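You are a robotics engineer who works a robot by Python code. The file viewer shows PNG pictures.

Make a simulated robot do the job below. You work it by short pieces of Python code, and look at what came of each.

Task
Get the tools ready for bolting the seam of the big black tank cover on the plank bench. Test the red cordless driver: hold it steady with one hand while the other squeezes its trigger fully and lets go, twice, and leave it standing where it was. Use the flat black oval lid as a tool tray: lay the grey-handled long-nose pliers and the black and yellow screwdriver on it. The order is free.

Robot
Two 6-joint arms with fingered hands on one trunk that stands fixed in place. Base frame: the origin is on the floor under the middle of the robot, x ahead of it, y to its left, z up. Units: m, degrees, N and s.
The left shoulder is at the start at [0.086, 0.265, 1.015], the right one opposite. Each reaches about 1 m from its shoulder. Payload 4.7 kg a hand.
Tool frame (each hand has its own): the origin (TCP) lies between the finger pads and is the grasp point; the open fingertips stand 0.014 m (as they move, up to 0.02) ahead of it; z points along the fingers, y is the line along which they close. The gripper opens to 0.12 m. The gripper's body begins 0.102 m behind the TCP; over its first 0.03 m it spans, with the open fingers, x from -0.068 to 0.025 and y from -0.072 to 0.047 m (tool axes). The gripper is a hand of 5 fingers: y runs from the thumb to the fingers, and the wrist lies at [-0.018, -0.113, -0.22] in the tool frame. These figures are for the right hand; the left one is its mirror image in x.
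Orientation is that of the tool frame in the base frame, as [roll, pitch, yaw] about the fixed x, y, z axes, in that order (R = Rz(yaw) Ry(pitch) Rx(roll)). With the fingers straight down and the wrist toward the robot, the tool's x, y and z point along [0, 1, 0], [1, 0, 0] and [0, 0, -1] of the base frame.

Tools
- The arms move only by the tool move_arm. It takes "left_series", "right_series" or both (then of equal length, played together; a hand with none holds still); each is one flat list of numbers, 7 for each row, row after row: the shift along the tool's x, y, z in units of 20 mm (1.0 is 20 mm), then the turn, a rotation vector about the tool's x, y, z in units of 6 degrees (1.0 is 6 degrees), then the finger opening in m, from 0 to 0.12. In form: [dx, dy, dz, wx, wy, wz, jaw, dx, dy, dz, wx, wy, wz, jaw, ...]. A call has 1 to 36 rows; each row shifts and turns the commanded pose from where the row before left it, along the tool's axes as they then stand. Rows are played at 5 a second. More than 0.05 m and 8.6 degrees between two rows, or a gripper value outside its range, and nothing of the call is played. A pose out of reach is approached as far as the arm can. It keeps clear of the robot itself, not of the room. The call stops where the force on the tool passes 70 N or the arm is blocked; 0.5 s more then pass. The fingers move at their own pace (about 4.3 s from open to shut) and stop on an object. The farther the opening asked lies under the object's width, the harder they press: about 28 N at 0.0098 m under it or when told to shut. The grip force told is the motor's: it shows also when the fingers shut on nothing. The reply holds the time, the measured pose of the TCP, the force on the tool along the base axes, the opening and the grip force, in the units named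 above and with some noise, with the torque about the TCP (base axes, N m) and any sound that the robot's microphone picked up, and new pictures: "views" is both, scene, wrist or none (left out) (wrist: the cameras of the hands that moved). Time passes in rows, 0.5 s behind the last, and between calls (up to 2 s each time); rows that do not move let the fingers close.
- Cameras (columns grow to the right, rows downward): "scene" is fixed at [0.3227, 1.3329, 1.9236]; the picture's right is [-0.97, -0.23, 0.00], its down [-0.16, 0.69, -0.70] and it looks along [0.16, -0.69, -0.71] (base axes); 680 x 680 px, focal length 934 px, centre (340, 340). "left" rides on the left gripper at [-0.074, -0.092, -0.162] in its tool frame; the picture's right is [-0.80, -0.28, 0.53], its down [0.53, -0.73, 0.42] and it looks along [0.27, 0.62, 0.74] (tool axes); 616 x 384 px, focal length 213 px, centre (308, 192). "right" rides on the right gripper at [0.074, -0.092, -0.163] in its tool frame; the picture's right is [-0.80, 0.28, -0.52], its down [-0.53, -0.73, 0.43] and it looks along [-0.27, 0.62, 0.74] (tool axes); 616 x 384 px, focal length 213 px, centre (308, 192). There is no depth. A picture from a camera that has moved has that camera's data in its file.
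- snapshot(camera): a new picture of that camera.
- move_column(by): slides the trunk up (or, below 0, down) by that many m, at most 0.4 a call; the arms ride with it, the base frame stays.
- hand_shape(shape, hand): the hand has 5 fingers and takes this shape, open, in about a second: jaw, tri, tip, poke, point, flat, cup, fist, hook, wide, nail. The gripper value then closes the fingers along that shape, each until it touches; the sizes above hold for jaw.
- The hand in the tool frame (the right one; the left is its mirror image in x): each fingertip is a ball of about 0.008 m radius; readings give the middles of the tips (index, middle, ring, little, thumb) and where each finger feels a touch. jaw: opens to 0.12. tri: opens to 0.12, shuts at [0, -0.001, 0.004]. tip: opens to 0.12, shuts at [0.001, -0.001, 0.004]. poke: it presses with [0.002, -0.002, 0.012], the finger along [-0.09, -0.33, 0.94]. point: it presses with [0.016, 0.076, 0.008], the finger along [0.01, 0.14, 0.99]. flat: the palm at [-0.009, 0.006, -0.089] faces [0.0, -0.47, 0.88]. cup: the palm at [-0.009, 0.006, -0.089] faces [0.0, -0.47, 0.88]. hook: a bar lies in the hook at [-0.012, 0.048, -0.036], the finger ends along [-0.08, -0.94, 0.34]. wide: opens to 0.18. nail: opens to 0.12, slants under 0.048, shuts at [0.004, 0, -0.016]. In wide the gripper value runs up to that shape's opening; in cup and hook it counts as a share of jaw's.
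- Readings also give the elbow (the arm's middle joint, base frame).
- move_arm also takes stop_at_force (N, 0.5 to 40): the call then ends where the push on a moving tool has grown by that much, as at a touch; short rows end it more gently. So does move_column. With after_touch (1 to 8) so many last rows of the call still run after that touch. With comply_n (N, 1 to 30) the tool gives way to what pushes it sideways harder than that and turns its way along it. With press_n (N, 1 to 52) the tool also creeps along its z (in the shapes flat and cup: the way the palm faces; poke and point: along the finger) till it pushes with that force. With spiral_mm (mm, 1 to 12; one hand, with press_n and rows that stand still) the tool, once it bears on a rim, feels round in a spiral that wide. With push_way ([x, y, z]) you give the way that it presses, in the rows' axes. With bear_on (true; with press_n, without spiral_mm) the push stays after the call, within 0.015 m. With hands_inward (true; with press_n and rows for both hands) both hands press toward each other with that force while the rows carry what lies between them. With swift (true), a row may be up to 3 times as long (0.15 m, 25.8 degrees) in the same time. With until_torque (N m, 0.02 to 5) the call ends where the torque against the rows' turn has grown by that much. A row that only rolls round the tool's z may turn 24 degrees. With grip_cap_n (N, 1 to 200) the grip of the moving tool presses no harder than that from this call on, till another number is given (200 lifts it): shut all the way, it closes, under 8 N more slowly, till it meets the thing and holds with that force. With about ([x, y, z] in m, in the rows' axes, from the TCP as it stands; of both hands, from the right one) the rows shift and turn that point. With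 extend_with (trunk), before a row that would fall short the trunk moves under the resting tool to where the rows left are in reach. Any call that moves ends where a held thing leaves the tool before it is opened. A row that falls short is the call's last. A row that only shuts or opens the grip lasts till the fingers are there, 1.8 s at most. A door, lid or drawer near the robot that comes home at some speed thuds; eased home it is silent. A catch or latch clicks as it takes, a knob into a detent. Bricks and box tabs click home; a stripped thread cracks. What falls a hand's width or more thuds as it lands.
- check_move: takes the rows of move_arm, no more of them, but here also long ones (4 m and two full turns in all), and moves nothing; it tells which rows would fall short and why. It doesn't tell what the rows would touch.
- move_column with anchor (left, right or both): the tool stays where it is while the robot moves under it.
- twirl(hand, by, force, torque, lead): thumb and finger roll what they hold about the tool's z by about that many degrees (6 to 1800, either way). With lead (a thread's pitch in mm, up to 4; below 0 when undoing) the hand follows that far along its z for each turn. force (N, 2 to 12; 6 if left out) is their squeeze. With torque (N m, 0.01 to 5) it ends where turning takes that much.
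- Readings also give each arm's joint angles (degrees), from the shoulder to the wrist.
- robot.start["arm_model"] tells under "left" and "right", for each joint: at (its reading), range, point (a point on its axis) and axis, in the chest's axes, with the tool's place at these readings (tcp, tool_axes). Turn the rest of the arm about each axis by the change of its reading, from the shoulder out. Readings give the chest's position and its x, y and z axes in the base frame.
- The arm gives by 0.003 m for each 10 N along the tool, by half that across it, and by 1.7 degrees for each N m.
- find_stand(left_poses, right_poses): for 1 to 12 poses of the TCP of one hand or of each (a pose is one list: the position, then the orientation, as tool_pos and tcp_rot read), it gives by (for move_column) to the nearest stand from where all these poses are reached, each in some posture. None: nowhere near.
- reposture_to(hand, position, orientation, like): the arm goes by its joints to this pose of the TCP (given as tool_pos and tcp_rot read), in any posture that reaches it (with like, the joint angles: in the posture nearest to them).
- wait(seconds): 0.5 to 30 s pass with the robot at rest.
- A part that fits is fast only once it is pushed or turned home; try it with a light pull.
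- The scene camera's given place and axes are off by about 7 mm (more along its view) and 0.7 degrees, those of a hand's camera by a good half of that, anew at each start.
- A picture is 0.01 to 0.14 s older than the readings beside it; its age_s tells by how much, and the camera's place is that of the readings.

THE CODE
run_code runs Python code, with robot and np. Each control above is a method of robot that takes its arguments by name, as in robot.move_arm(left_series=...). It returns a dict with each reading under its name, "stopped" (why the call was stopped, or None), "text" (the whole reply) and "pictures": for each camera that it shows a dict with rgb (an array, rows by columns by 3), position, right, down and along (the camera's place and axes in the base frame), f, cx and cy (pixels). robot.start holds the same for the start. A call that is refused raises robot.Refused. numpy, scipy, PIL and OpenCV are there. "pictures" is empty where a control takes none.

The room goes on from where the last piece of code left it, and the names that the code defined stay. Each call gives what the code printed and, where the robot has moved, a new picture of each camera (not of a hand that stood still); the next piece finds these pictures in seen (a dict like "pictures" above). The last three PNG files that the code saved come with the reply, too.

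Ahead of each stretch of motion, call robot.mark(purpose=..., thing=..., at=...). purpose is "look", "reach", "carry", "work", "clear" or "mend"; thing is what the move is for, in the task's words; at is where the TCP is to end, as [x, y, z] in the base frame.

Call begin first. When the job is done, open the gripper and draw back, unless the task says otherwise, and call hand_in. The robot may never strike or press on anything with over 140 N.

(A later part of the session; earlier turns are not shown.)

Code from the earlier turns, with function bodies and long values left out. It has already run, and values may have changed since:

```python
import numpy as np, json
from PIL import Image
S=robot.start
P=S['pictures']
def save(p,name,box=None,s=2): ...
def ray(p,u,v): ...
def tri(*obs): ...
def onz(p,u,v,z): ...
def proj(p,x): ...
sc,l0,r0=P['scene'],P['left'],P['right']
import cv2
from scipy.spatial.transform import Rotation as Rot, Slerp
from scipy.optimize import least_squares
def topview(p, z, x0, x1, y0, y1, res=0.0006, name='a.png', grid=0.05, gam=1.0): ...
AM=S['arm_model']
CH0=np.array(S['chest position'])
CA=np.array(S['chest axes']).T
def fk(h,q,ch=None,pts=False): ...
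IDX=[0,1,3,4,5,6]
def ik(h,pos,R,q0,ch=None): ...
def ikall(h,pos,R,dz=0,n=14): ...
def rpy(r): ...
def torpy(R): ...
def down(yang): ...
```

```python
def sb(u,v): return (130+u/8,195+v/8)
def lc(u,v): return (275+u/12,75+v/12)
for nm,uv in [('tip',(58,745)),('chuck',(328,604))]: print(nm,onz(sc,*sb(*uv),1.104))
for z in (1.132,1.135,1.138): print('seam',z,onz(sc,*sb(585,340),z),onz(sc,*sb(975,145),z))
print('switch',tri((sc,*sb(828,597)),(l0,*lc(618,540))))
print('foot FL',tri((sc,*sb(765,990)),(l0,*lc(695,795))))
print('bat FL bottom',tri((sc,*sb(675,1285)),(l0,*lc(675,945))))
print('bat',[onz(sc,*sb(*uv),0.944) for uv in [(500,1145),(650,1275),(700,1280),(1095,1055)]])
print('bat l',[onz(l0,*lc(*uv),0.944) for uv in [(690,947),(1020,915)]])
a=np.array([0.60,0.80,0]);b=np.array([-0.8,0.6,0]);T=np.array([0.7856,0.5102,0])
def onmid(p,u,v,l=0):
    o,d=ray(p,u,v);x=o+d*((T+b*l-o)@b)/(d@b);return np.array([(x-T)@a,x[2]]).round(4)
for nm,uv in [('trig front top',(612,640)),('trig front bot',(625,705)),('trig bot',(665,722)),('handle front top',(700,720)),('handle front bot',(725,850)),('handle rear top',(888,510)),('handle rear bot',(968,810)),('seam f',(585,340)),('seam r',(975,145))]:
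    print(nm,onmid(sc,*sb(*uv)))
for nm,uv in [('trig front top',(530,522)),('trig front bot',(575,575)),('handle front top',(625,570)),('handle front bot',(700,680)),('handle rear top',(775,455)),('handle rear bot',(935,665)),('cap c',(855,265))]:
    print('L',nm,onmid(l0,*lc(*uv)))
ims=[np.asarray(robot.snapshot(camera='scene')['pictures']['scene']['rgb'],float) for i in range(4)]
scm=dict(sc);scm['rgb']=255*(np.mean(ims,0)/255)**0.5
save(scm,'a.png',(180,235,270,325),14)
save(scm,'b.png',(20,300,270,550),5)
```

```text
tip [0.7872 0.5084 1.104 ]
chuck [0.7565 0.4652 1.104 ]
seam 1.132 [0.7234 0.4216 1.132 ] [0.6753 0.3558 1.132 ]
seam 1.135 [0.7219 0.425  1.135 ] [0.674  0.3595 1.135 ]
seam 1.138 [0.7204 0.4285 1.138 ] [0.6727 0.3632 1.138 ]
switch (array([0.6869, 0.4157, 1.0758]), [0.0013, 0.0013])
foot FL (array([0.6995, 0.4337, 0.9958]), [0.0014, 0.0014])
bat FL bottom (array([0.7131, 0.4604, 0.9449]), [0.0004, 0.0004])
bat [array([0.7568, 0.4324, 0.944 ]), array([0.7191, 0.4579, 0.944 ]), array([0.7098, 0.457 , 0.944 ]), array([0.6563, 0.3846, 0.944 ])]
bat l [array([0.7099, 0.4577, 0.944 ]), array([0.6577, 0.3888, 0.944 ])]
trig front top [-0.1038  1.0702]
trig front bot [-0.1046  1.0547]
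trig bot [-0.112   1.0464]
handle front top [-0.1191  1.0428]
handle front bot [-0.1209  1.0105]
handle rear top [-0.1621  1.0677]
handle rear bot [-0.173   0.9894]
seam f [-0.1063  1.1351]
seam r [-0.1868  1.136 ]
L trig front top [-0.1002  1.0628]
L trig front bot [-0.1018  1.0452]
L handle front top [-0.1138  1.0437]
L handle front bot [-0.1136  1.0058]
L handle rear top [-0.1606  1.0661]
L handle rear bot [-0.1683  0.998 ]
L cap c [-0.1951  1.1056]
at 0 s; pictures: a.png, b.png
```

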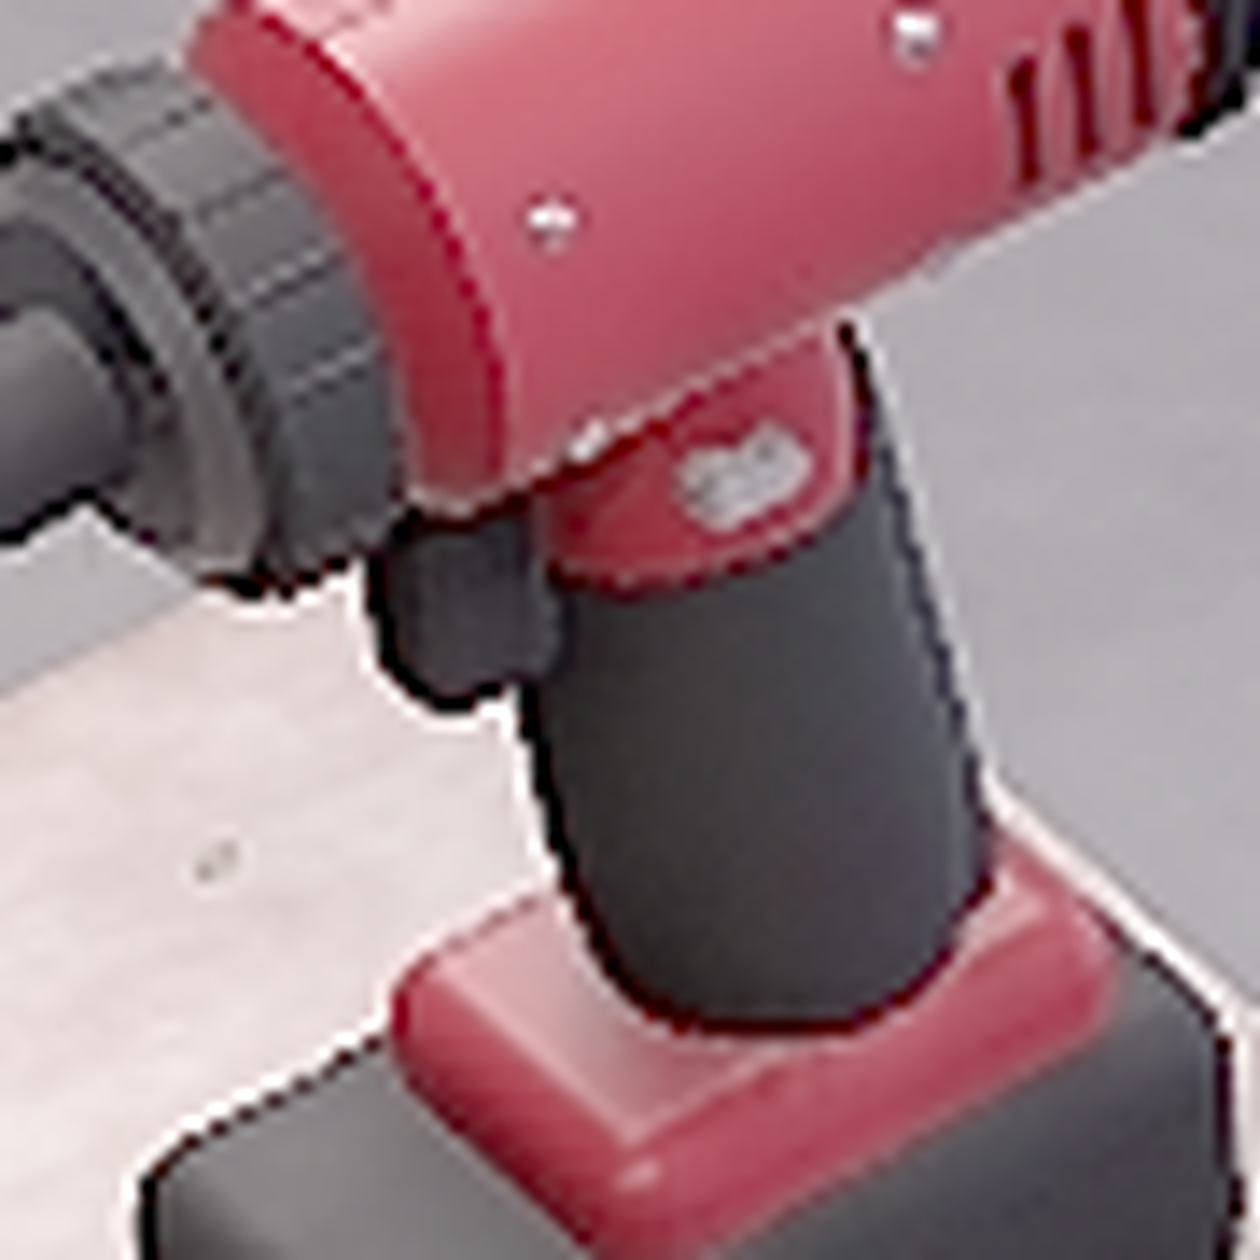

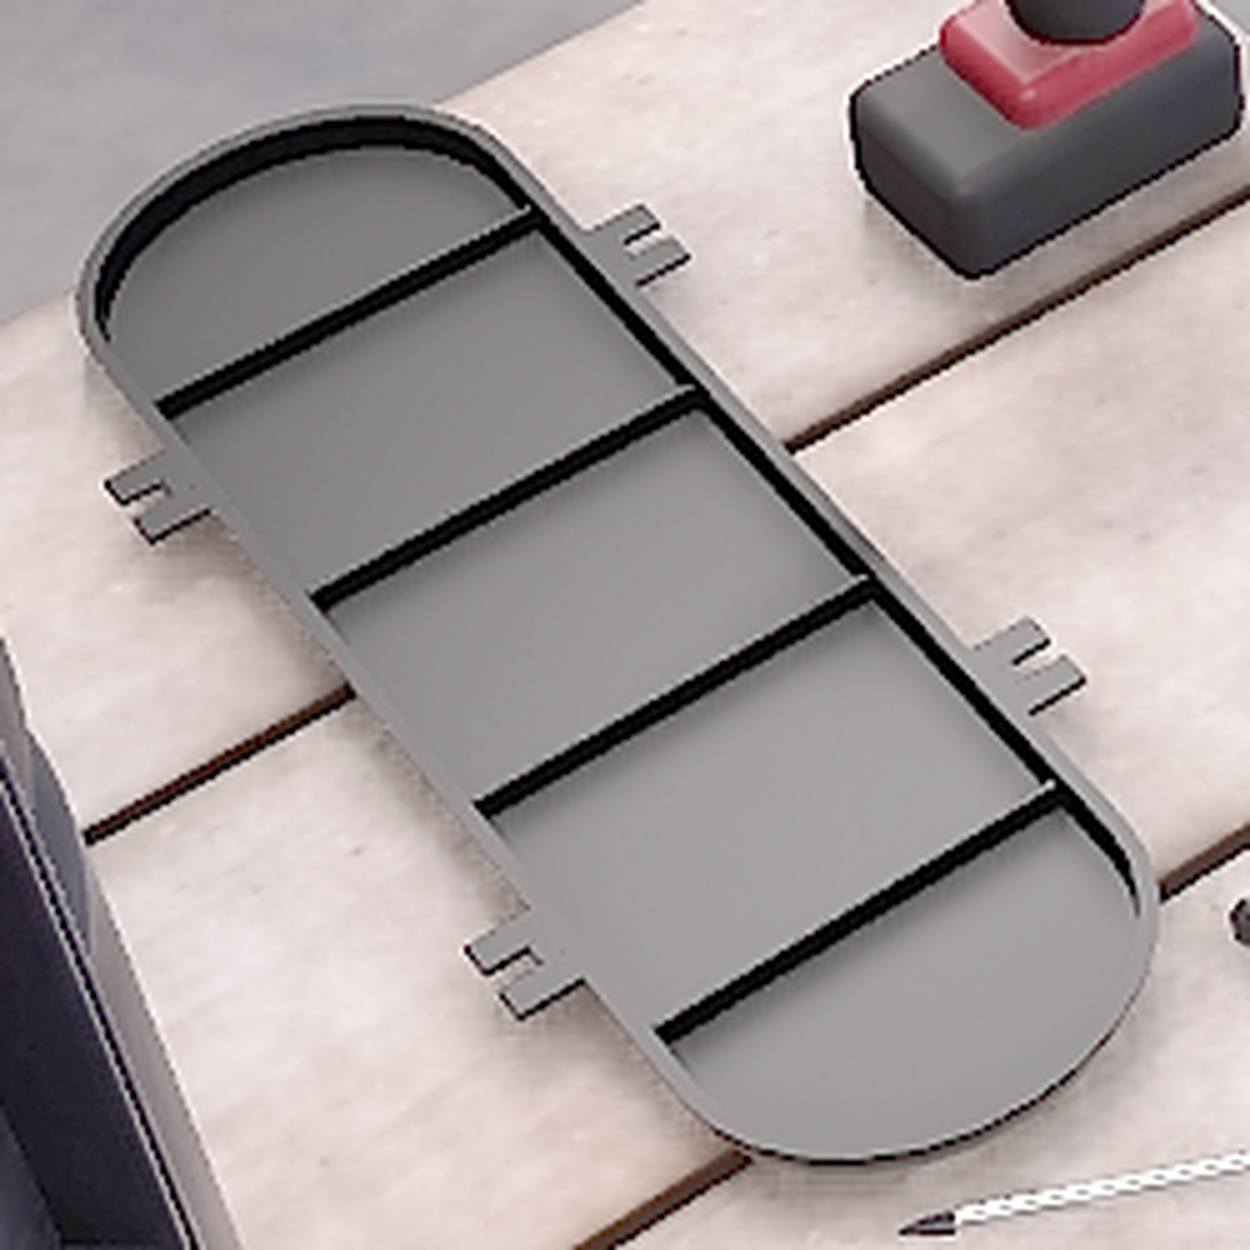

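```python
def s5(u,v): return (20+u/5,300+v/5)
for s_,r_ in [((643,203),(337,550)),((692,257),(198,548)),((105,483),(203,137)),((153,543),(72,117))]:
    print(tri((sc,*s5(*s_)),(r0,r_[0]/5,r_[1]/5)))
tabs=np.array([onz(sc,*s5(*uv),0.958) for uv in [(643,203),(692,257),(105,483),(153,541),(1030,617),(1087,677),(463,950),(519,1017)]])
print(tabs,tabs.mean(0))
C=tabs.mean(0);U=tabs[:4].mean(0)-tabs[4:].mean(0);U/=np.linalg.norm(U);W=np.cross([0,0,1],U);print(U,W)
def lid(x): x=np.array(x);return np.array([(x-C)@U,(x-C)@W,x[2]]).round(4)
for uv in [(158,402),(533,206),(312,596),(695,383),(473,803),(868,573),(655,1027),(1055,781)]: print('rib',lid(onz(sc,*s5(*uv),0.955)))
for uv in [(245,135),(1010,1108),(760,445),(390,725)]: print('rim',lid(onz(sc,*s5(*uv),0.958)))
print('bit',lid([0.7856,0.5102,1.104]))
for dz in (0.3,0.4,0.45):
  for tilt in (0,10,20,30):
    R=down(116)@Rot.from_euler('y',-tilt,degrees=True).as_matrix()
    for q in ikall('left',[0.47,0.695,0.96],R,dz,6):
        if q[5]<0: print(dz,tilt,R[:,2].round(2),q.round(0),'elbow',fk('left',q,CH0+[0,0,dz],True)[2][3].round(2))
```

```text
(array([0.8087, 0.4696, 0.9637]), [0.0004, 0.0004])
(array([0.7873, 0.4868, 0.9637]), [0.0006, 0.0006])
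(array([0.9134, 0.6034, 0.9632]), [0.0011, 0.0011])
(array([0.8917, 0.6199, 0.9627]), [0.0014, 0.0014])
[[0.8111 0.4646 0.958 ]
 [0.7893 0.482  0.958 ]
 [0.9152 0.6001 0.958 ]
 [0.8932 0.6164 0.958 ]
 [0.653  0.5878 0.958 ]
 [0.6319 0.604  0.958 ]
 [0.7581 0.7235 0.958 ]
 [0.7366 0.7392 0.958 ]] [0.7735 0.6022 0.958 ]
[ 0.7881 -0.6155  0.    ] [ 0.6155  0.7881 -0.    ]
rib [0.1343 0.0597 0.955 ]
rib [ 0.1362 -0.0609  0.955 ]
rib [0.0436 0.0597 0.955 ]
rib [ 0.046  -0.0611  0.955 ]
rib [-0.0452  0.0605  0.955 ]
rib [-0.0436 -0.0612  0.955 ]
rib [-0.1352  0.0598  0.955 ]
rib [-0.134  -0.0609  0.955 ]
rim [ 0.2126 -0.0084  0.958 ]
rim [-0.2123  0.0053  0.958 ]
rim [ 0.012  -0.0619  0.958 ]
rim [-0.0114  0.0655  0.958 ]
bit [ 0.0661 -0.0651  1.104 ]
0.3 20 [ 0.31  0.15 -0.94] [   4.   60.    0.  111.   20. -115.  128.] elbow [0.13 0.64 1.1 ]
0.3 30 [ 0.45  0.22 -0.87] [  -1.   59.    0.  116.   13. -109.  135.] elbow [0.1  0.63 1.09]
0.4 10 [ 0.16  0.08 -0.98] [   6.   49.    0.   98.   11. -111.  116.] elbow [0.14 0.59 1.13]
0.4 20 [ 0.31  0.15 -0.94] [   1.   48.    0.  103.    7. -105.  123.] elbow [0.11 0.59 1.13]
0.4 30 [ 0.45  0.22 -0.87] [ -3.  47.   0. 107.   0. -99. 130.] elbow [0.08 0.58 1.11]
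0.45 0 [-0.  0. -1.] [  11.   44.    0.   85.    9. -111.  107.] elbow [0.18 0.56 1.16]
0.45 10 [ 0.16  0.08 -0.98] [   6.   44.    0.   92.    6. -105.  115.] elbow [0.14 0.56 1.16]
0.45 20 [ 0.31  0.15 -0.94] [  1.  43.   0.  97.   2. -99. 122.] elbow [0.11 0.56 1.15]
0.45 30 [ 0.45  0.22 -0.87] [ -3.  42.   0. 101.  -5. -92. 129.] elbow [0.08 0.55 1.14]
at 0 s; pictures: none, as the robot has not moved
```

```python
def Ry(d): return Rot.from_euler('y',d,degrees=True).as_matrix()
def Rx(d): return Rot.from_euler('x',d,degrees=True).as_matrix()
def Rz(d): return Rot.from_euler('z',d,degrees=True).as_matrix()
for h in ('left','right'):
    q=S[h+'_joint angles'];p0,R0=fk(h,q)
    for dz in np.arange(0.05,0.41,0.05):
        q,e=ik(h,p0,R0,q,CH0+[0,0,dz]);print(h,round(dz,2),q.round(0),round(e,4))
a=np.array([0.59,0.8074,0]);b=np.cross([0,0,1],a);Z=np.array([0,0,1.])
def drv(s,l,z): return T+a*s+b*l+Z*z
def unlid(u,w,z): x=C+U*u+W*w;x[2]=z;return x
RL=np.array([-Z,a,-b]).T
RR0=np.array([Z,-b,a]).T
for dz in (0.3,0.35,0.4):
    print('dz',dz)
    for nm,h,pos,R in [('trig','left',drv(-0.135,0.008,1.057),RL),('hold25','right',drv(-0.17,0,1.107),RR0@Ry(-25)),('hold35','right',drv(-0.17,0,1.107),RR0@Ry(-35)),('hold45','right',drv(-0.17,0,1.107),RR0@Ry(-45)),
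        ('sd','left',[0.465,0.693,0.965],down(116)@Ry(-18)),('sdput','left',unlid(0.008,0.015,0.97),down(48)@Ry(-18)),('pl','left',[0.39,0.64,0.96],down(52)),('pl up','left',[0.39,0.64,1.03],down(52)),('plput','left',unlid(-0.13,0,0.975),down(42))]:
        for q in ikall(h,pos,R,dz,5):
            print(' ',nm,R[:,2].round(2),q.round(0),'elbow',fk(h,q,CH0+[0,0,dz],True)[2][3].round(2))
```

```text
left 0.05 [  63.  110.    0.  112.  115. -107.   38.] 0.0076
left 0.1 [  58.  110.    0.  118.  114. -105.   41.] 0.03
left 0.15 [  52.  110.    0.  125.  112. -102.   45.] 0.0485
left 0.2 [ 45. 110.   0. 132. 108. -98.  49.] 0.0623
left 0.25 [ 37. 110.   0. 139. 102. -93.  55.] 0.0711
left 0.3 [ 27. 110.   0. 144.  94. -86.  60.] 0.0748
left 0.35 [ 14. 111.   0. 144.  87. -78.  60.] 0.0757
left 0.4 [  1. 111.   0. 144.  77. -68.  61.] 0.0726
right 0.05 [ 105.   -6.    0.   51.    5. -115.   33.] 0.0131
right 0.1 [  98.   -9.    0.   59.    0. -115.   32.] 0.019
right 0.15 [  89.  -12.    0.   68.   -6. -115.   30.] 0.0178
right 0.2 [  82.  -16.    0.   74.  -12. -115.   27.] 0.0097
right 0.25 [  76.  -18.    0.   77.  -16. -114.   25.] 0.0
right 0.3 [  70.  -21.    0.   79.  -21. -110.   23.] 0.0
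right 0.35 [  64.  -23.    0.   79.  -23. -106.   22.] 0.0042
right 0.4 [  60.  -23.    0.   77.  -22. -102.   22.] 0.0141
dz 0.3
  trig [ 0.81 -0.59 -0.  ] [  5.  32.   0. 108.   1. -24. 120.] elbow [0.14 0.49 0.95]
  sdput [ 0.23 -0.21 -0.95] [ 36.  44.   0.  68.  26. -70.  50.] elbow [0.34 0.54 1.09]
  sdput [ 0.23 -0.21 -0.95] [  36.   44.    0.   68. -154.   70. -130.] elbow [0.34 0.54 1.09]
  pl [ 0.  0. -1.] [-26.  88.   0. 127.  35. -71.  97.] elbow [0.03 0.69 1.29]
  pl [ 0.  0. -1.] [ -25.   88.    0.  127. -145.   71.  -83.] elbow [0.03 0.69 1.29]
  plput [ 0.  0. -1.] [ 26.  54.   0.  81.  28. -81.  40.] elbow [0.26 0.6  1.1 ]
  plput [ 0.  0. -1.] [  26.   54.    0.   81. -152.   81. -140.] elbow [0.26 0.6  1.1 ]
dz 0.35
  trig [ 0.81 -0.59 -0.  ] [  4.  28.   0. 102.  -0. -16. 118.] elbow [0.13 0.47 0.99]
  sd [ 0.28  0.14 -0.95] [   3.   55.    0.  108.   15. -112.  125.] elbow [0.12 0.62 1.11]
  sdput [ 0.23 -0.21 -0.95] [ 35.  41.   0.  64.  24. -65.  49.] elbow [0.33 0.52 1.13]
  sdput [ 0.23 -0.21 -0.95] [  35.   41.    0.   64. -156.   65. -131.] elbow [0.33 0.52 1.13]
  pl [ 0.  0. -1.] [-22.  74.   0. 124.  29. -76.  86.] elbow [0.01 0.68 1.24]
  pl [ 0.  0. -1.] [ -21.   74.    0.  124. -151.   76.  -94.] elbow [0.01 0.68 1.24]
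  pl up [ 0.  0. -1.] [-30.  97.   0. 128.  37. -66. 104.] elbow [0.05 0.69 1.4 ]
  pl up [ 0.  0. -1.] [ -29.   96.    0.  128. -143.   66.  -76.] elbow [0.05 0.69 1.4 ]
  plput [ 0.  0. -1.] [ 24.  50.   0.  78.  25. -76.  39.] elbow [0.26 0.58 1.13]
  plput [ 0.  0. -1.] [  24.   50.    0.   78. -155.   76. -141.] elbow [0.26 0.58 1.13]
dz 0.4
  trig [ 0.81 -0.59 -0.  ] [  3.  25.   0.  95.  -2.  -9. 117.] elbow [0.13 0.45 1.02]
  sd [ 0.28  0.14 -0.95] [   2.   49.    0.  103.    9. -107.  123.] elbow [0.11 0.59 1.13]
  sdput [ 0.23 -0.21 -0.95] [ 34.  39.   0.  58.  23. -58.  47.] elbow [0.33 0.51 1.16]
  sdput [ 0.23 -0.21 -0.95] [  34.   39.    0.   58. -157.   58. -133.] elbow [0.33 0.51 1.16]
  pl [ 0.  0. -1.] [-20.  63.   0. 119.  22. -76.  78.] elbow [-0.01  0.65  1.22]
  pl [ 0.  0. -1.] [ -20.   63.    0.  119. -158.   76. -102.] elbow [-0.01  0.65  1.22]
  pl up [ 0.  0. -1.] [-23.  79.   0. 125.  31. -75.  90.] elbow [0.01 0.69 1.33]
  pl up [ 0.  0. -1.] [ -23.   79.    0.  125. -149.   75.  -90.] elbow [0.01 0.69 1.33]
  plput [ 0.  0. -1.] [ 23.  47.   0.  73.  22. -71.  38.] elbow [0.25 0.57 1.16]
  plput [ 0.  0. -1.] [  23.   47.    0.   73. -158.   71. -142.] elbow [0.25 0.57 1.16]
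at 0 s; pictures: none, as the robot has not moved
```

```python
import time
t0=time.time()
qr=np.array(S['right_joint angles'])
for dz in (-0.1,0,0.1,0.2,0.3,0.35):
    print('dz',dz)
    for roll in (0,20,40,60,90,120,150,180):
        row=[]
        for tilt in (0,15,30,45,60,75,90):
            R=Rot.from_rotvec(a*np.radians(roll)).as_matrix()@RR0@Ry(-tilt)
            best=min((ik('right',drv(-0.17,0,1.105),R,q0,CH0+[0,0,dz]) for q0 in ([80,-15,0,50,0,-60,0],[80,-15,0,50,-90,-40,30])),key=lambda r:r[1])
            row.append('%3d'%(best[1]*1000))
        print('  roll',roll,row,(R@[-0.018,-0.113,-0.22]).round(2))
print(time.time()-t0)
```

```text
dz -0.1
  roll 0 [' 64', ' 35', '  5', '  0', ' 34', ' 70', '106'] [-0.1   0.05  0.22]
  roll 20 [' 44', '  9', '  0', '  9', ' 43', ' 79', '115'] [-0.04  0.    0.25]
  roll 40 [' 20', '  0', '  0', ' 16', ' 50', ' 86', '122'] [ 0.03 -0.05  0.24]
  roll 60 ['  0', '  0', '  0', ' 20', ' 53', ' 88', '124'] [ 0.1  -0.09  0.21]
  roll 90 ['  0', '  0', '  0', ' 19', ' 51', ' 85', '120'] [ 0.17 -0.14  0.11]
  roll 120 ['  0', '  0', '  0', ' 11', ' 40', ' 73', '107'] [ 0.19 -0.16 -0.01]
  roll 150 ['  0', '  0', '  0', '  0', ' 24', ' 56', ' 90'] [ 0.16 -0.14 -0.13]
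  roll 180 ['  0', '  0', '  0', '  0', '  6', ' 38', ' 72'] [ 0.08 -0.08 -0.22]
dz 0
  roll 0 ['104', ' 78', ' 50', ' 21', ' 11', ' 46', ' 82'] [-0.1   0.05  0.22]
  roll 20 [' 86', ' 52', ' 19', '  0', ' 18', ' 54', ' 90'] [-0.04  0.    0.25]
  roll 40 [' 62', ' 26', '  0', '  0', ' 25', ' 61', ' 97'] [ 0.03 -0.05  0.24]
  roll 60 [' 37', '  2', '  0', '  0', ' 30', ' 66', '102'] [ 0.1  -0.09  0.21]
  roll 90 ['  2', '  0', '  0', '  0', ' 33', ' 68', '104'] [ 0.17 -0.14  0.11]
  roll 120 ['  0', '  0', '  0', '  0', ' 30', ' 64', '100'] [ 0.19 -0.16 -0.01]
  roll 150 ['  0', '  0', '  0', '  0', ' 22', ' 56', ' 91'] [ 0.16 -0.14 -0.13]
  roll 180 ['  0', '  0', '  0', '  0', ' 11', ' 44', ' 79'] [ 0.08 -0.08 -0.22]
dz 0.1
  roll 0 ['134', '114', ' 89', ' 58', ' 36', ' 44', ' 74'] [-0.1   0.05  0.22]
  roll 20 ['120', ' 89', ' 57', ' 26', '  0', ' 36', ' 72'] [-0.04  0.    0.25]
  roll 40 [' 98', ' 63', ' 27', '  0', '  7', ' 43', ' 79'] [ 0.03 -0.05  0.24]
  roll 60 [' 73', ' 38', '  1', '  0', ' 14', ' 50', ' 86'] [ 0.1  -0.09  0.21]
  roll 90 [' 37', '  6', '  0', '  0', ' 23', ' 59', ' 95'] [ 0.17 -0.14  0.11]
  roll 120 ['  8', '  0', '  0', '  0', ' 28', ' 63', ' 99'] [ 0.19 -0.16 -0.01]
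  roll 150 ['  0', '  0', '  0', '  0', ' 28', ' 63', ' 99'] [ 0.16 -0.14 -0.13]
  roll 180 ['  0', '  0', '  0', '  0', ' 24', ' 58', ' 94'] [ 0.08 -0.08 -0.22]
dz 0.2
  roll 0 ['150', '139', '120', ' 91', ' 72', ' 71', ' 88'] [-0.1   0.05  0.22]
  roll 20 ['143', '116', ' 88', ' 55', ' 26', ' 32', ' 63'] [-0.04  0.    0.25]
  roll 40 ['125', ' 90', ' 57', ' 24', '  0', ' 31', ' 67'] [ 0.03 -0.05  0.24]
  roll 60 ['101', ' 65', ' 29', '  0', '  5', ' 41', ' 77'] [ 0.1  -0.09  0.21]
  roll 90 [' 64', ' 30', '  0', '  0', ' 20', ' 56', ' 92'] [ 0.17 -0.14  0.11]
  roll 120 [' 31', '  7', '  0', '  0', ' 34', ' 69', '106'] [ 0.19 -0.16 -0.01]
  roll 150 ['  9', '  0', '  0', '  8', ' 42', ' 77', '113'] [ 0.16 -0.14 -0.13]
  roll 180 ['  1', '  4', '  0', ' 11', ' 43', ' 79', '115'] [ 0.08 -0.08 -0.22]
dz 0.3
  roll 0 ['144', '151', '140', '116', '101', '100', '112'] [-0.1   0.05  0.22]
  roll 20 ['151', '132', '108', ' 77', ' 55', ' 55', ' 76'] [-0.04  0.    0.25]
  roll 40 ['138', '108', ' 76', ' 45', ' 11', ' 29', ' 64'] [ 0.03 -0.05  0.24]
  roll 60 ['117', ' 81', ' 46', ' 12', '  5', ' 40', ' 75'] [ 0.1  -0.09  0.21]
  roll 90 [' 80', ' 45', '  9', '  0', ' 26', ' 61', ' 96'] [ 0.17 -0.14  0.11]
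  roll 120 [' 45', ' 16', '  0', ' 12', ' 47', ' 82', '118'] [ 0.19 -0.16 -0.01]
  roll 150 [' 18', '  1', '  0', ' 28', ' 62', ' 98', '134'] [ 0.16 -0.14 -0.13]
  roll 180 ['  4', '  1', '  5', ' 36', ' 70', '105', '141'] [ 0.08 -0.08 -0.22]
dz 0.35
  roll 0 ['136', '150', '145', '124', '113', '112', '124'] [-0.1   0.05  0.22]
  roll 20 ['144', '135', '111', ' 85', ' 67', ' 67', ' 86'] [-0.04  0.    0.25]
  roll 40 ['139', '111', ' 81', ' 48', ' 22', ' 35', ' 67'] [ 0.03 -0.05  0.24]
  roll 60 ['120', ' 85', ' 51', ' 17', '  7', ' 42', ' 77'] [ 0.1  -0.09  0.21]
  roll 90 [' 83', ' 48', ' 11', '  0', ' 32', ' 66', '101'] [ 0.17 -0.14  0.11]
  roll 120 [' 47', ' 17', '  0', ' 21', ' 56', ' 91', '127'] [ 0.19 -0.16 -0.01]
  roll 150 [' 19', '  0', '  7', ' 40', ' 75', '111', '147'] [ 0.16 -0.14 -0.13]
  roll 180 ['  2', '  0', ' 20', ' 51', ' 85', '120', '156'] [ 0.08 -0.08 -0.22]
33.048757553100586
at 0 s; pictures: none, as the robot has not moved
```

```python
last=dict(S)
def pose(h): return np.array(last[h+'_tool_pos'],float),rpy(last[h+'_tcp_rot'])
def path(p0,R0,wps,n=None,step=0.03,ang=6.5,ease=True):
    """wps: list of (pos,R); corner-rounded path, returns list of (pos,R)"""
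    ps=[p0]+[np.array(w[0],float) for w in wps];Rs=[R0]+[w[1] for w in wps]
    L=[max(np.linalg.norm(ps[i+1]-ps[i])/step,np.degrees(Rot.from_matrix(Rs[i].T@Rs[i+1]).magnitude())/ang,1e-3) for i in range(len(wps))]
    cum=np.r_[0,np.cumsum(L)];sl=Slerp(cum,Rot.from_matrix(Rs))
    if n is None: n=int(np.ceil(cum[-1]))+(2 if ease else 0)
    w=np.ones(n)
    if ease and n>=4: w[0]=w[-1]=0.35;w[1]=w[-2]=0.7
    ts=np.minimum(np.cumsum(w)/w.sum()*cum[-1],cum[-1])
    f=lambda t:np.array([np.interp(t,cum,np.array(ps)[:,k]) for k in range(3)])
    out=[]
    for t in ts:
        r=min(1.0,t,cum[-1]-t)
        out.append((np.mean([f(t+d) for d in np.linspace(-r,r,7)],0),sl(t).as_matrix()))
    return out
def rows(p0,R0,ps,jaw):
    out=[];jaw=np.broadcast_to(jaw,len(ps))
    for (p,R),j in zip(ps,jaw):
        out+=list(R0.T@(p-p0)/0.02)+list(np.degrees(Rot.from_matrix(R0.T@R).as_rotvec())/6)+[j];p0,R0=p,R
    return [float(x) for x in out]
def sim(h,ps,q=None,ch=None,every=3):
    q=last[h+'_joint angles'] if q is None else q;ch=last['chest position'] if ch is None else ch
    for i,(p,R) in enumerate(ps):
        q,e=ik(h,p,R,q,ch)
        if i%every==0 or i==len(ps)-1:
            k=fk(h,q,ch,True)[2];print(i,p.round(3),q.round(0),'err',round(e,4),'elb',k[3].round(2),'wr',k[5].round(2))
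    return q
def RRf(roll,tilt): return Rot.from_rotvec(a*np.radians(roll)).as_matrix()@RR0@Ry(-tilt)
for dz in (0,0.05,0.1,0.15):
    for q in ikall('left',drv(-0.135,0.008,1.057),RL,dz,10): print('L',dz,q.round(0),fk('left',q,CH0+[0,0,dz],True)[2][3].round(2))
    for ro,ti in ((30,42),(40,42),(50,42)):
        for q in ikall('right',drv(-0.17,0,1.105),RRf(ro,ti),dz,4): print('  R',dz,ro,ti,q.round(0),fk('right',q,CH0+[0,0,dz],True)[2][[3,5]].round(2).tolist())
pl=path(*pose('left'),[(drv(-0.135,0.08,1.062),RL)]);sim('left',pl)
print(robot.check_move(left_series=rows(*pose('left'),pl,0.1))['text'])
RR=RRf(35,42)
pr=path(*pose('right'),[(drv(-0.17,0,1.105)-0.08*RR[:,2],RR)]);sim('right',pr)
print(robot.check_move(right_series=rows(*pose('right'),pr,0.1))['text'])
```

```text
L 0 [ 28.  59.   0. 125.  21. -59. 134.] [0.26 0.62 0.84]
L 0 [  28.   59.    0.  125. -159.   59.  -46.] [0.26 0.62 0.84]
  R 0 30 42 [108. -19.   0.  41.  14. -93. 117.] [[0.41, 0.03, 1.09], [0.56, 0.25, 1.28]]
  R 0 40 42 [108. -17.   0.  38.  23. -92. 121.] [[0.42, 0.01, 1.1], [0.58, 0.23, 1.28]]
  R 0 40 42 [ 108.  -17.    0.   38. -157.   92.  -59.] [[0.42, 0.01, 1.1], [0.58, 0.23, 1.28]]
  R 0 50 42 [108. -15.   0.  35.  32. -91. 124.] [[0.43, 0.0, 1.1], [0.61, 0.21, 1.28]]
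  R 0 50 42 [ 108.  -15.    0.   35. -148.   91.  -56.] [[0.43, 0.0, 1.1], [0.61, 0.21, 1.28]]
L 0.05 [ 23.  55.   0. 125.  16. -55. 133.] [0.24 0.6  0.85]
L 0.05 [  23.   55.    0.  125. -164.   55.  -47.] [0.24 0.6  0.85]
  R 0.05 30 42 [ 99. -23.   0.  48.   8. -95. 116.] [[0.41, 0.03, 1.08], [0.56, 0.25, 1.28]]
  R 0.05 40 42 [100. -20.   0.  46.  17. -94. 120.] [[0.42, 0.02, 1.09], [0.58, 0.23, 1.28]]
  R 0.05 40 42 [ 100.  -20.    0.   46. -163.   94.  -60.] [[0.42, 0.02, 1.09], [0.58, 0.23, 1.28]]
  R 0.05 50 42 [100. -18.   0.  44.  27. -92. 124.] [[0.43, 0.0, 1.1], [0.61, 0.21, 1.28]]
  R 0.05 50 42 [ 100.  -18.    0.   44. -153.   92.  -56.] [[0.43, 0.0, 1.1], [0.61, 0.21, 1.28]]
L 0.1 [ 18.  50.   0. 124.  12. -50. 131.] [0.22 0.59 0.86]
  R 0.1 40 42 [ 93. -23.   0.  51.  12. -94. 119.] [[0.42, 0.02, 1.09], [0.58, 0.23, 1.28]]
  R 0.1 50 42 [ 92. -21.   0.  49.  22. -92. 123.] [[0.43, 0.01, 1.1], [0.61, 0.21, 1.28]]
  R 0.1 50 42 [  92.  -21.    0.   49. -158.   92.  -57.] [[0.43, 0.01, 1.1], [0.61, 0.21, 1.28]]
L 0.15 [ 14.  45.   0. 121.   8. -44. 128.] [0.2  0.56 0.88]
0 [0.35  0.481 1.238] [ 47. 127.   0. 104. 125. -90.  26.] err 0.0 elb [0.   0.61 1.25] wr [0.23 0.5  1.46]
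3 [0.4   0.476 1.208] [ 56. 110.   0. 107. 113. -95.  47.] err 0.0164 elb [0.09 0.66 1.18] wr [0.27 0.52 1.42]
6 [0.455 0.469 1.174] [ 46. 110.   0. 109. 109. -79.  61.] err 0.0434 elb [0.09 0.66 1.18] wr [0.32 0.52 1.37]
9 [0.511 0.463 1.141] [ 34. 110.   0. 114.  98. -61.  81.] err 0.0609 elb [0.1  0.66 1.17] wr [0.36 0.51 1.31]
12 [0.566 0.457 1.107] [ 16. 110.   0. 128.  51. -42. 137.] err 0.054 elb [0.1  0.67 1.16] wr [0.37 0.48 1.18]
15 [0.622 0.451 1.074] [  6.  98.   0. 130.  13. -39. 172.] err 0.0011 elb [0.11 0.69 1.07] wr [0.38 0.5  1.07]
17 [0.641 0.448 1.062] [ 14.  81.   0. 130.  17. -48. 159.] err 0.0 elb [0.15 0.69 0.96] wr [0.4  0.49 1.04]
left hand would fall short: row 3, 4, 5, 6, 7, 8, 9, 10, 11, 12, 13, 14, 15, 16, 17, 18 (row 3: the arm can't take that pose from this posture; short by 0.01 m and 3.0 degrees; another posture of the arm reaches the last pose; with extend_with the robot looks for a place from which the rows are in reach)
left fingertips at the last pose, as now bent (base frame): [[0.684, 0.499, 1.07], [0.684, 0.498, 1.05], [0.681, 0.502, 1.03], [0.662, 0.514, 1.012], [0.602, 0.389, 1.063]]
0 [0.709 0.127 1.179] [ 111.   -3.    0.   46.    8. -115.   36.] err 0.0 elb [ 0.45 -0.06  1.16] wr [0.6  0.11 1.4 ]
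3 [0.701 0.168 1.172] [ 111.   -5.    0.   44.   14. -114.   55.] err 0.0 elb [ 0.45 -0.05  1.16] wr [0.6  0.12 1.39]
6 [0.692 0.214 1.164] [ 110.   -7.    0.   46.   18. -112.   76.] err 0.0 elb [ 0.45 -0.04  1.14] wr [0.59 0.13 1.38]
9 [0.684 0.26  1.157] [ 107.   -9.    0.   51.   21. -110.   98.] err 0.0 elb [ 0.45 -0.03  1.11] wr [0.58 0.15 1.35]
12 [0.676 0.301 1.15 ] [ 104.  -13.    0.   55.   20. -106.  116.] err 0.0 elb [ 0.44 -0.02  1.09] wr [0.56 0.17 1.33]
13 [0.675 0.307 1.149] [ 104.  -14.    0.   56.   20. -106.  119.] err 0.0 elb [ 0.44 -0.01  1.08] wr [0.56 0.17 1.32]
right hand would fall short: row 3, 4, 5, 6, 7, 9, 10, 11, 12, 13, 14 (row 3: the arm would meet the robot's body; short by 0.011 m and 4.0 degrees; no clear posture reaches the last pose from here; it does with the tool turned by [22.0, 9.0, 18.0] degrees about the base axes; with extend_with the robot looks for a place from which the rows are in reach)
right fingertips at the last pose, as now bent (base frame): [[0.725, 0.279, 1.112], [0.711, 0.274, 1.099], [0.696, 0.264, 1.089], [0.678, 0.241, 1.091], [0.629, 0.342, 1.187]]
at 0 s; pictures: scene
```

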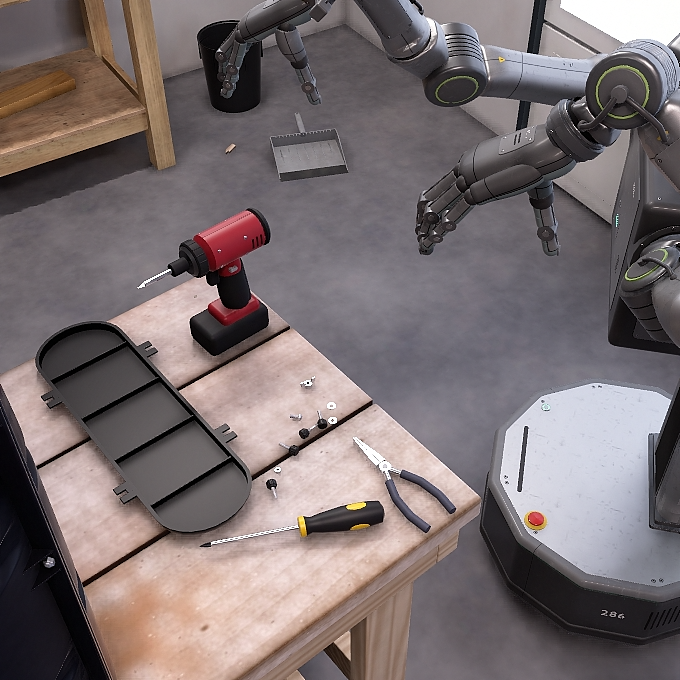

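```python
def chk(h,p,R):
    return robot.check_move(**{h+'_series':rows(*pose(h),[(np.array(p),R)],0.1)})
t0=time.time()
p,R=fk('right',[90,5,0,50,0,-40,90]);r=chk('right',p,R);print({k:v for k,v in r.items()},time.time()-t0)
for q0 in (60,85,110,135):
    for q1 in (0,-5,-10,-20):
        p,R=fk('right',[q0,q1,0,45,0,-50,90]);r=chk('right',p,R)
        print(q0,q1,fk('right',[q0,q1,0,45,0,-50,90],None,True)[2][5].round(2),r['text'].split('\n')[0][:260])
print(time.time()-t0)
```

```text
{'stopped': None, 'text': 'every row is in reach\nright fingertips at the last pose, as now bent (base frame): [[1.014, 0.02, 1.296], [1.018, 0.016, 1.276], [1.019, 0.006, 1.258], [1.006, -0.014, 1.242], [0.912, 0.099, 1.249]]', 'every row is in reach': '', 'right fingertips at the last pose, as now bent (base frame)': [[1.014, 0.02, 1.296], [1.018, 0.016, 1.276], [1.019, 0.006, 1.258], [1.006, -0.014, 1.242], [0.912, 0.099, 1.249]], 'pictures': {}} 0.0883791446685791
60 0 [ 0.77 -0.1   0.85] every row is in reach
60 -5 [ 0.76 -0.05  0.84] every row is in reach
60 -10 [0.73 0.01 0.84] every row is in reach
60 -20 [0.68 0.11 0.84] right hand would fall short: row 1 (row 1: the arm would meet the robot's body; short by 0.189 m and 27.0 degrees; the last pose is in reach with the trunk moved by -0.25 m; with extend_with the robot looks for a place from which the rows are in reach)
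85 0 [ 0.76 -0.01  1.14] every row is in reach
85 -5 [0.74 0.04 1.13] every row is in reach
85 -10 [0.72 0.09 1.11] every row is in reach
85 -20 [0.65 0.19 1.09] right hand would fall short: row 1 (row 1: the arm would meet the robot's body; short by 0.122 m and 29.0 degrees; no clear posture reaches the last pose from here; with extend_with the robot looks for a place from which the rows are in reach)
110 0 [0.62 0.07 1.41] every row is in reach
110 -5 [0.6  0.12 1.38] right hand would fall short: row 1 (row 1: the arm would meet the robot's body; short by 0.007 m and 2.0 degrees; the last pose is in reach with the trunk moved by 0.05 m; with extend_with the robot looks for a place from which the rows are in reach)
110 -10 [0.58 0.17 1.36] right hand would fall short: row 1 (row 1: the arm would meet the robot's body; short by 0.091 m and 25.0 degrees; no clear posture reaches the last pose from here; with extend_with the robot looks for a place from which the rows are in reach)
110 -20 [0.52 0.26 1.31] right hand would fall short: row 1 (row 1: the arm would meet the robot's body; short by 0.307 m and 65.0 degrees; no clear posture reaches the last pose from here; with extend_with the robot looks for a place from which the rows are in reach)
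135 0 [0.38 0.12 1.59] right hand would fall short: row 1 (row 1: the arm would meet the robot's body; short by 0.217 m and 37.0 degrees; no clear posture reaches the last pose from here; with extend_with the robot looks for a place from which the rows are in reach)
135 -5 [0.36 0.17 1.56] right hand would fall short: row 1 (row 1: the arm would meet the robot's body; short by 0.346 m and 58.0 degrees; no clear posture reaches the last pose from here; with extend_with the robot looks for a place from which the rows are in reach)
135 -10 [0.34 0.22 1.52] right hand would fall short: row 1 (row 1: the arm would meet the robot's body; short by 0.464 m and 75.0 degrees; no clear posture reaches the last pose from here; with extend_with the robot looks for a place from which the rows are in reach)
135 -20 [0.3  0.3  1.45] right hand would fall short: row 1 (row 1: the arm would meet the robot's body; short by 0.549 m and 81.0 degrees; no clear posture reaches the last pose from here; with extend_with the robot looks for a place from which the rows are in reach)
3.2563960552215576
at 0 s; pictures: scene
```

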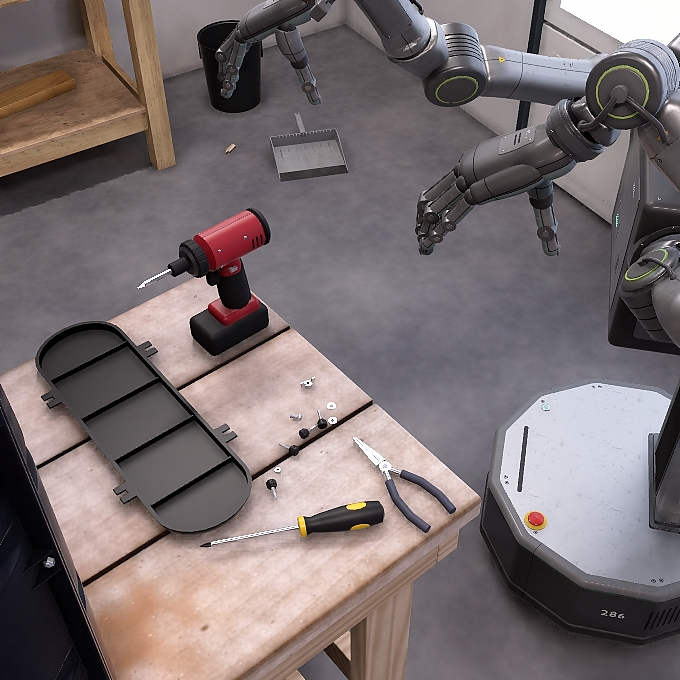

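```python
t0=time.time();bd={}
def chkq(h,qs):
    return robot.check_move(**{h+'_series':rows(*pose(h),[fk(h,q) for q in qs],0.1)})['text']
for q0 in (40,50,60,70,80,85,90,95,100,105):
    lo,hi=-23,0
    for k in range(5):
        m=(lo+hi)/2
        tx=chkq('right',[[q0,0,0,60,0,-50,90],[q0,m,0,60,0,-50,90]])
        if tx.startswith('every'): hi=m
        else: lo=m
    bd[q0]=hi
    print(q0,hi,[fk('right',[q0,hi,0,e,0,-50,90],None,True)[2][5].round(3).tolist() for e in (30,45,60,75,90)])
print(time.time()-t0)
```

```text
40 0 [[0.658, -0.184, 0.546], [0.686, -0.174, 0.626], [0.693, -0.167, 0.711], [0.677, -0.164, 0.795], [0.641, -0.166, 0.872]]
50 0 [[0.726, -0.152, 0.65], [0.74, -0.14, 0.733], [0.732, -0.133, 0.818], [0.702, -0.132, 0.899], [0.654, -0.136, 0.969]]
60 -16.53125 [[0.696, 0.076, 0.75], [0.7, 0.076, 0.836], [0.684, 0.066, 0.919], [0.65, 0.046, 0.995], [0.6, 0.017, 1.058]]
70 -16.53125 [[0.716, 0.109, 0.857], [0.705, 0.109, 0.942], [0.677, 0.097, 1.021], [0.631, 0.075, 1.09], [0.573, 0.043, 1.144]]
80 -15.09375 [[0.725, 0.127, 0.967], [0.701, 0.127, 1.049], [0.659, 0.115, 1.123], [0.603, 0.092, 1.183], [0.537, 0.059, 1.227]]
85 -14.375 [[0.723, 0.137, 1.024], [0.691, 0.136, 1.103], [0.643, 0.124, 1.173], [0.583, 0.1, 1.228], [0.514, 0.066, 1.266]]
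90 -12.9375 [[0.72, 0.138, 1.082], [0.681, 0.138, 1.158], [0.627, 0.126, 1.224], [0.562, 0.101, 1.273], [0.49, 0.067, 1.304]]
95 -10.78125 [[0.716, 0.132, 1.144], [0.67, 0.133, 1.216], [0.61, 0.12, 1.276], [0.541, 0.097, 1.319], [0.466, 0.063, 1.343]]
100 -9.34375 [[0.703, 0.134, 1.203], [0.65, 0.134, 1.271], [0.585, 0.121, 1.325], [0.512, 0.097, 1.361], [0.435, 0.064, 1.378]]
105 -7.1875 [[0.687, 0.127, 1.265], [0.628, 0.127, 1.327], [0.558, 0.115, 1.375], [0.482, 0.091, 1.404], [0.403, 0.058, 1.414]]
7.659339666366577
at 0 s; pictures: scene
```

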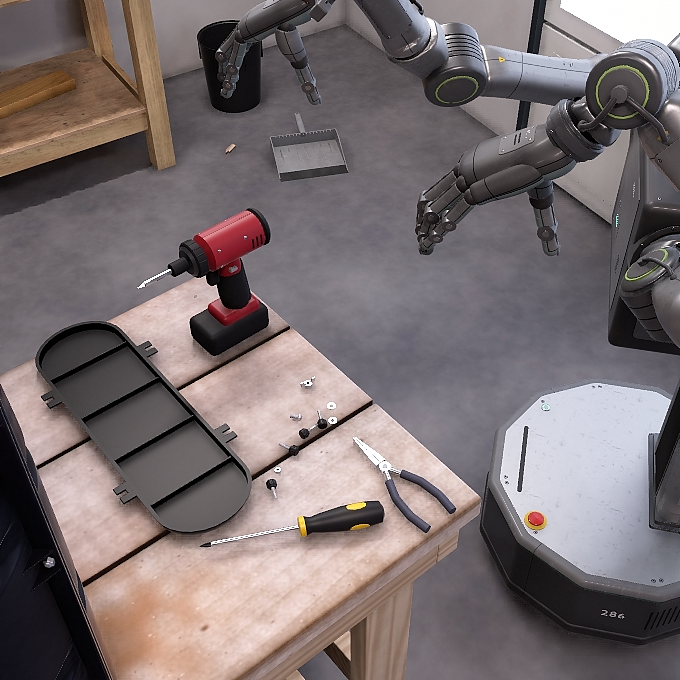

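```python
BQ=[55,60,70,80,85,90,95,100,105,110,120];BV=[-16,-16.5,-16.5,-15.1,-14.4,-12.9,-10.8,-9.3,-7.2,-4,5]
def marg(q): return q[1]-np.interp(q[0],BQ,BV)
E0=onz(sc,480.75,498,0.943);ea=np.array([0.607,0.795,0]);eu=np.array([0.795,-0.607,0]);print('corner',E0)
def dbench(x):
    r=np.array(x)-E0;c=np.array([r@eu,r@ea,r[2]])
    return np.linalg.norm(c-np.clip(c,[0,0,-0.94],[0.58,1.5,0]))
def armclear(h,q,ch):
    k=fk(h,q,ch,True)[2];d=k[5]-k[4];d/=np.linalg.norm(d)
    return round(dbench(k[3]),3),round(min(dbench(k[5]-d*t) for t in np.linspace(0,0.31,12)),3),round(dbench(k[5]),3)
for dz in (0.05,0.1,0.15,0.2):
    res=[]
    for roll in (170,185,200,215,230,245):
        for tilt in (-10,0,10,20,30):
            R=RRf(roll,-tilt)
            q,e=ik('right',drv(-0.178,0,1.105),R,[85,-12,0,40,-90,-60,-20],CH0+[0,0,dz])
            if e<1e-3: res.append((round(marg(q),1),roll,tilt,q.round(0).tolist()))
    res.sort(reverse=True);print('dz',dz)
    for r in res[:5]: print('   ',r)
    for pit in (0,10,18):
        for yw in (0,10):
            R=Rz(yw)@RL@Ry(pit)
            q,e=ik('left',drv(-0.135,0.008,1.057),R,[18,50,0,124,12,-50,131],CH0+[0,0,dz])
            print('   L',pit,yw,R[:,2].round(2),q.round(0),round(e,4),armclear('left',q,CH0+[0,0,dz]))
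```

```text
corner [0.306  0.6197 0.943 ]
dz 0.05
    (np.float64(1.5), 215, 30, [85.0, -13.0, 0.0, 43.0, 91.0, -66.0, -104.0])
    (np.float64(1.0), 230, 30, [81.0, -14.0, 0.0, 43.0, 100.0, -60.0, -102.0])
    (np.float64(0.7), 200, 30, [88.0, -13.0, 0.0, 43.0, 81.0, -70.0, -106.0])
    (np.float64(-0.1), 200, 20, [80.0, -15.0, 0.0, 55.0, 77.0, -65.0, -109.0])
    (np.float64(-0.3), 245, 30, [76.0, -16.0, 0.0, 44.0, 109.0, -55.0, -100.0])
   L 0 0 [ 0.81 -0.59  0.  ] [ 23.  55.   0. 125.  16. -55. 133.] 0.0 (np.float64(0.068), np.float64(0.025), np.float64(0.108))
   L 0 10 [ 0.9  -0.44  0.  ] [ 26.  46.   0. 129.   5. -69. 131.] 0.0 (np.float64(0.067), np.float64(0.04), np.float64(0.128))
   L 10 0 [ 0.8  -0.58 -0.17] [ 27.  58.   0. 125.  25. -64. 125.] 0.0 (np.float64(0.051), np.float64(0.01), np.float64(0.143))
   L 10 10 [ 0.88 -0.43 -0.17] [ 31.  50.   0. 129.  14. -80. 125.] 0.0 (np.float64(0.045), np.float64(0.019), np.float64(0.159))
   L 18 0 [ 0.77 -0.56 -0.31] [ 31.  59.   0. 124.  32. -73. 119.] 0.0 (np.float64(0.033), np.float64(0.0), np.float64(0.172))
   L 18 10 [ 0.85 -0.42 -0.31] [ 35.  51.   0. 128.  19. -88. 119.] 0.0 (np.float64(0.032), np.float64(0.007), np.float64(0.185))
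dz 0.1
    (np.float64(0.5), 215, 30, [80.0, -15.0, 0.0, 44.0, 89.0, -66.0, -107.0])
    (np.float64(0.2), 230, 30, [77.0, -15.0, 0.0, 43.0, 100.0, -62.0, -106.0])
    (np.float64(0.1), 200, 30, [83.0, -15.0, 0.0, 46.0, 78.0, -71.0, -109.0])
    (np.float64(-0.9), 245, 30, [73.0, -17.0, 0.0, 42.0, 110.0, -57.0, -105.0])
    (np.float64(-1.2), 200, 20, [75.0, -17.0, 0.0, 56.0, 76.0, -66.0, -113.0])
   L 0 0 [ 0.81 -0.59  0.  ] [ 18.  50.   0. 124.  12. -50. 131.] 0.0 (np.float64(0.093), np.float64(0.05), np.float64(0.108))
   L 0 10 [ 0.9  -0.44  0.  ] [ 21.  42.   0. 127.   0. -63. 130.] 0.0 (np.float64(0.099), np.float64(0.071), np.float64(0.128))
   L 10 0 [ 0.8  -0.58 -0.17] [ 22.  54.   0. 125.  21. -60. 123.] 0.0 (np.float64(0.073), np.float64(0.031), np.float64(0.143))
   L 10 10 [ 0.88 -0.43 -0.17] [ 25.  45.   0. 128.   9. -74. 123.] 0.0 (np.float64(0.074), np.float64(0.047), np.float64(0.159))
   L 18 0 [ 0.77 -0.56 -0.31] [ 25.  55.   0. 125.  27. -69. 117.] 0.0 (np.float64(0.055), np.float64(0.018), np.float64(0.172))
   L 18 10 [ 0.85 -0.42 -0.31] [ 29.  47.   0. 128.  15. -83. 118.] 0.0 (np.float64(0.057), np.float64(0.031), np.float64(0.185))
dz 0.15
    (np.float64(-0.2), 215, 30, [76.0, -16.0, 0.0, 43.0, 89.0, -67.0, -112.0])
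    (np.float64(-0.4), 230, 30, [73.0, -16.0, 0.0, 40.0, 100.0, -63.0, -111.0])
    (np.float64(-0.9), 200, 30, [78.0, -16.0, 0.0, 47.0, 76.0, -71.0, -112.0])
    (np.float64(-1.3), 245, 30, [70.0, -18.0, 0.0, 38.0, 112.0, -60.0, -111.0])
    (np.float64(-2.2), 200, 20, [70.0, -19.0, 0.0, 56.0, -105.0, 66.0, 63.0])
   L 0 0 [ 0.81 -0.59  0.  ] [ 14.  45.   0. 121.   8. -44. 128.] 0.0 (np.float64(0.122), np.float64(0.066), np.float64(0.108))
   L 0 10 [ 0.9  -0.44  0.  ] [ 16.  37.   0. 125.  -4. -56. 129.] 0.0 (np.float64(0.134), np.float64(0.095), np.float64(0.128))
   L 10 0 [ 0.8  -0.58 -0.17] [ 17.  49.   0. 123.  17. -55. 121.] 0.0 (np.float64(0.099), np.float64(0.055), np.float64(0.143))
   L 10 10 [ 0.88 -0.43 -0.17] [ 20.  41.   0. 127.   4. -68. 121.] 0.0 (np.float64(0.107), np.float64(0.079), np.float64(0.159))
   L 18 0 [ 0.77 -0.56 -0.31] [ 20.  51.   0. 124.  22. -65. 115.] 0.0 (np.float64(0.08), np.float64(0.041), np.float64(0.172))
   L 18 10 [ 0.85 -0.42 -0.31] [ 23.  43.   0. 127.  10. -78. 116.] 0.0 (np.float64(0.087), np.float64(0.06), np.float64(0.185))
dz 0.2
    (np.float64(-0.8), 230, 30, [71.0, -17.0, 0.0, 36.0, -78.0, 64.0, 62.0])
    (np.float64(-0.8), 215, 30, [72.0, -17.0, 0.0, 41.0, -91.0, 67.0, 63.0])
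    (np.float64(-1.6), 200, 30, [74.0, -18.0, 0.0, 46.0, -105.0, 70.0, 63.0])
    (np.float64(-1.7), 245, 30, [69.0, -18.0, 0.0, 31.0, -65.0, 63.0, 61.0])
    (np.float64(-3.1), 215, 20, [64.0, -20.0, 0.0, 51.0, -94.0, 62.0, 59.0])
   L 0 0 [ 0.81 -0.59  0.  ] [ 10.  40.   0. 118.   5. -38. 125.] 0.0 (np.float64(0.152), np.float64(0.082), np.float64(0.108))
   L 0 10 [ 0.9  -0.44  0.  ] [ 12.  33.   0. 121.  -8. -49. 128.] 0.0 (np.float64(0.17), np.float64(0.11), np.float64(0.128))
   L 10 0 [ 0.8  -0.58 -0.17] [ 13.  44.   0. 121.  13. -50. 117.] 0.0 (np.float64(0.129), np.float64(0.078), np.float64(0.143))
   L 10 10 [ 0.88 -0.43 -0.17] [ 15.  36.   0. 124.   0. -61. 120.] 0.0 (np.float64(0.142), np.float64(0.104), np.float64(0.159))
   L 18 0 [ 0.77 -0.56 -0.31] [ 16.  46.   0. 122.  19. -59. 112.] 0.0 (np.float64(0.108), np.float64(0.068), np.float64(0.172))
   L 18 10 [ 0.85 -0.42 -0.31] [ 18.  38.   0. 125.   6. -71. 114.] 0.0 (np.float64(0.121), np.float64(0.092), np.float64(0.185))
at 0 s; pictures: none, as the robot has not moved
```

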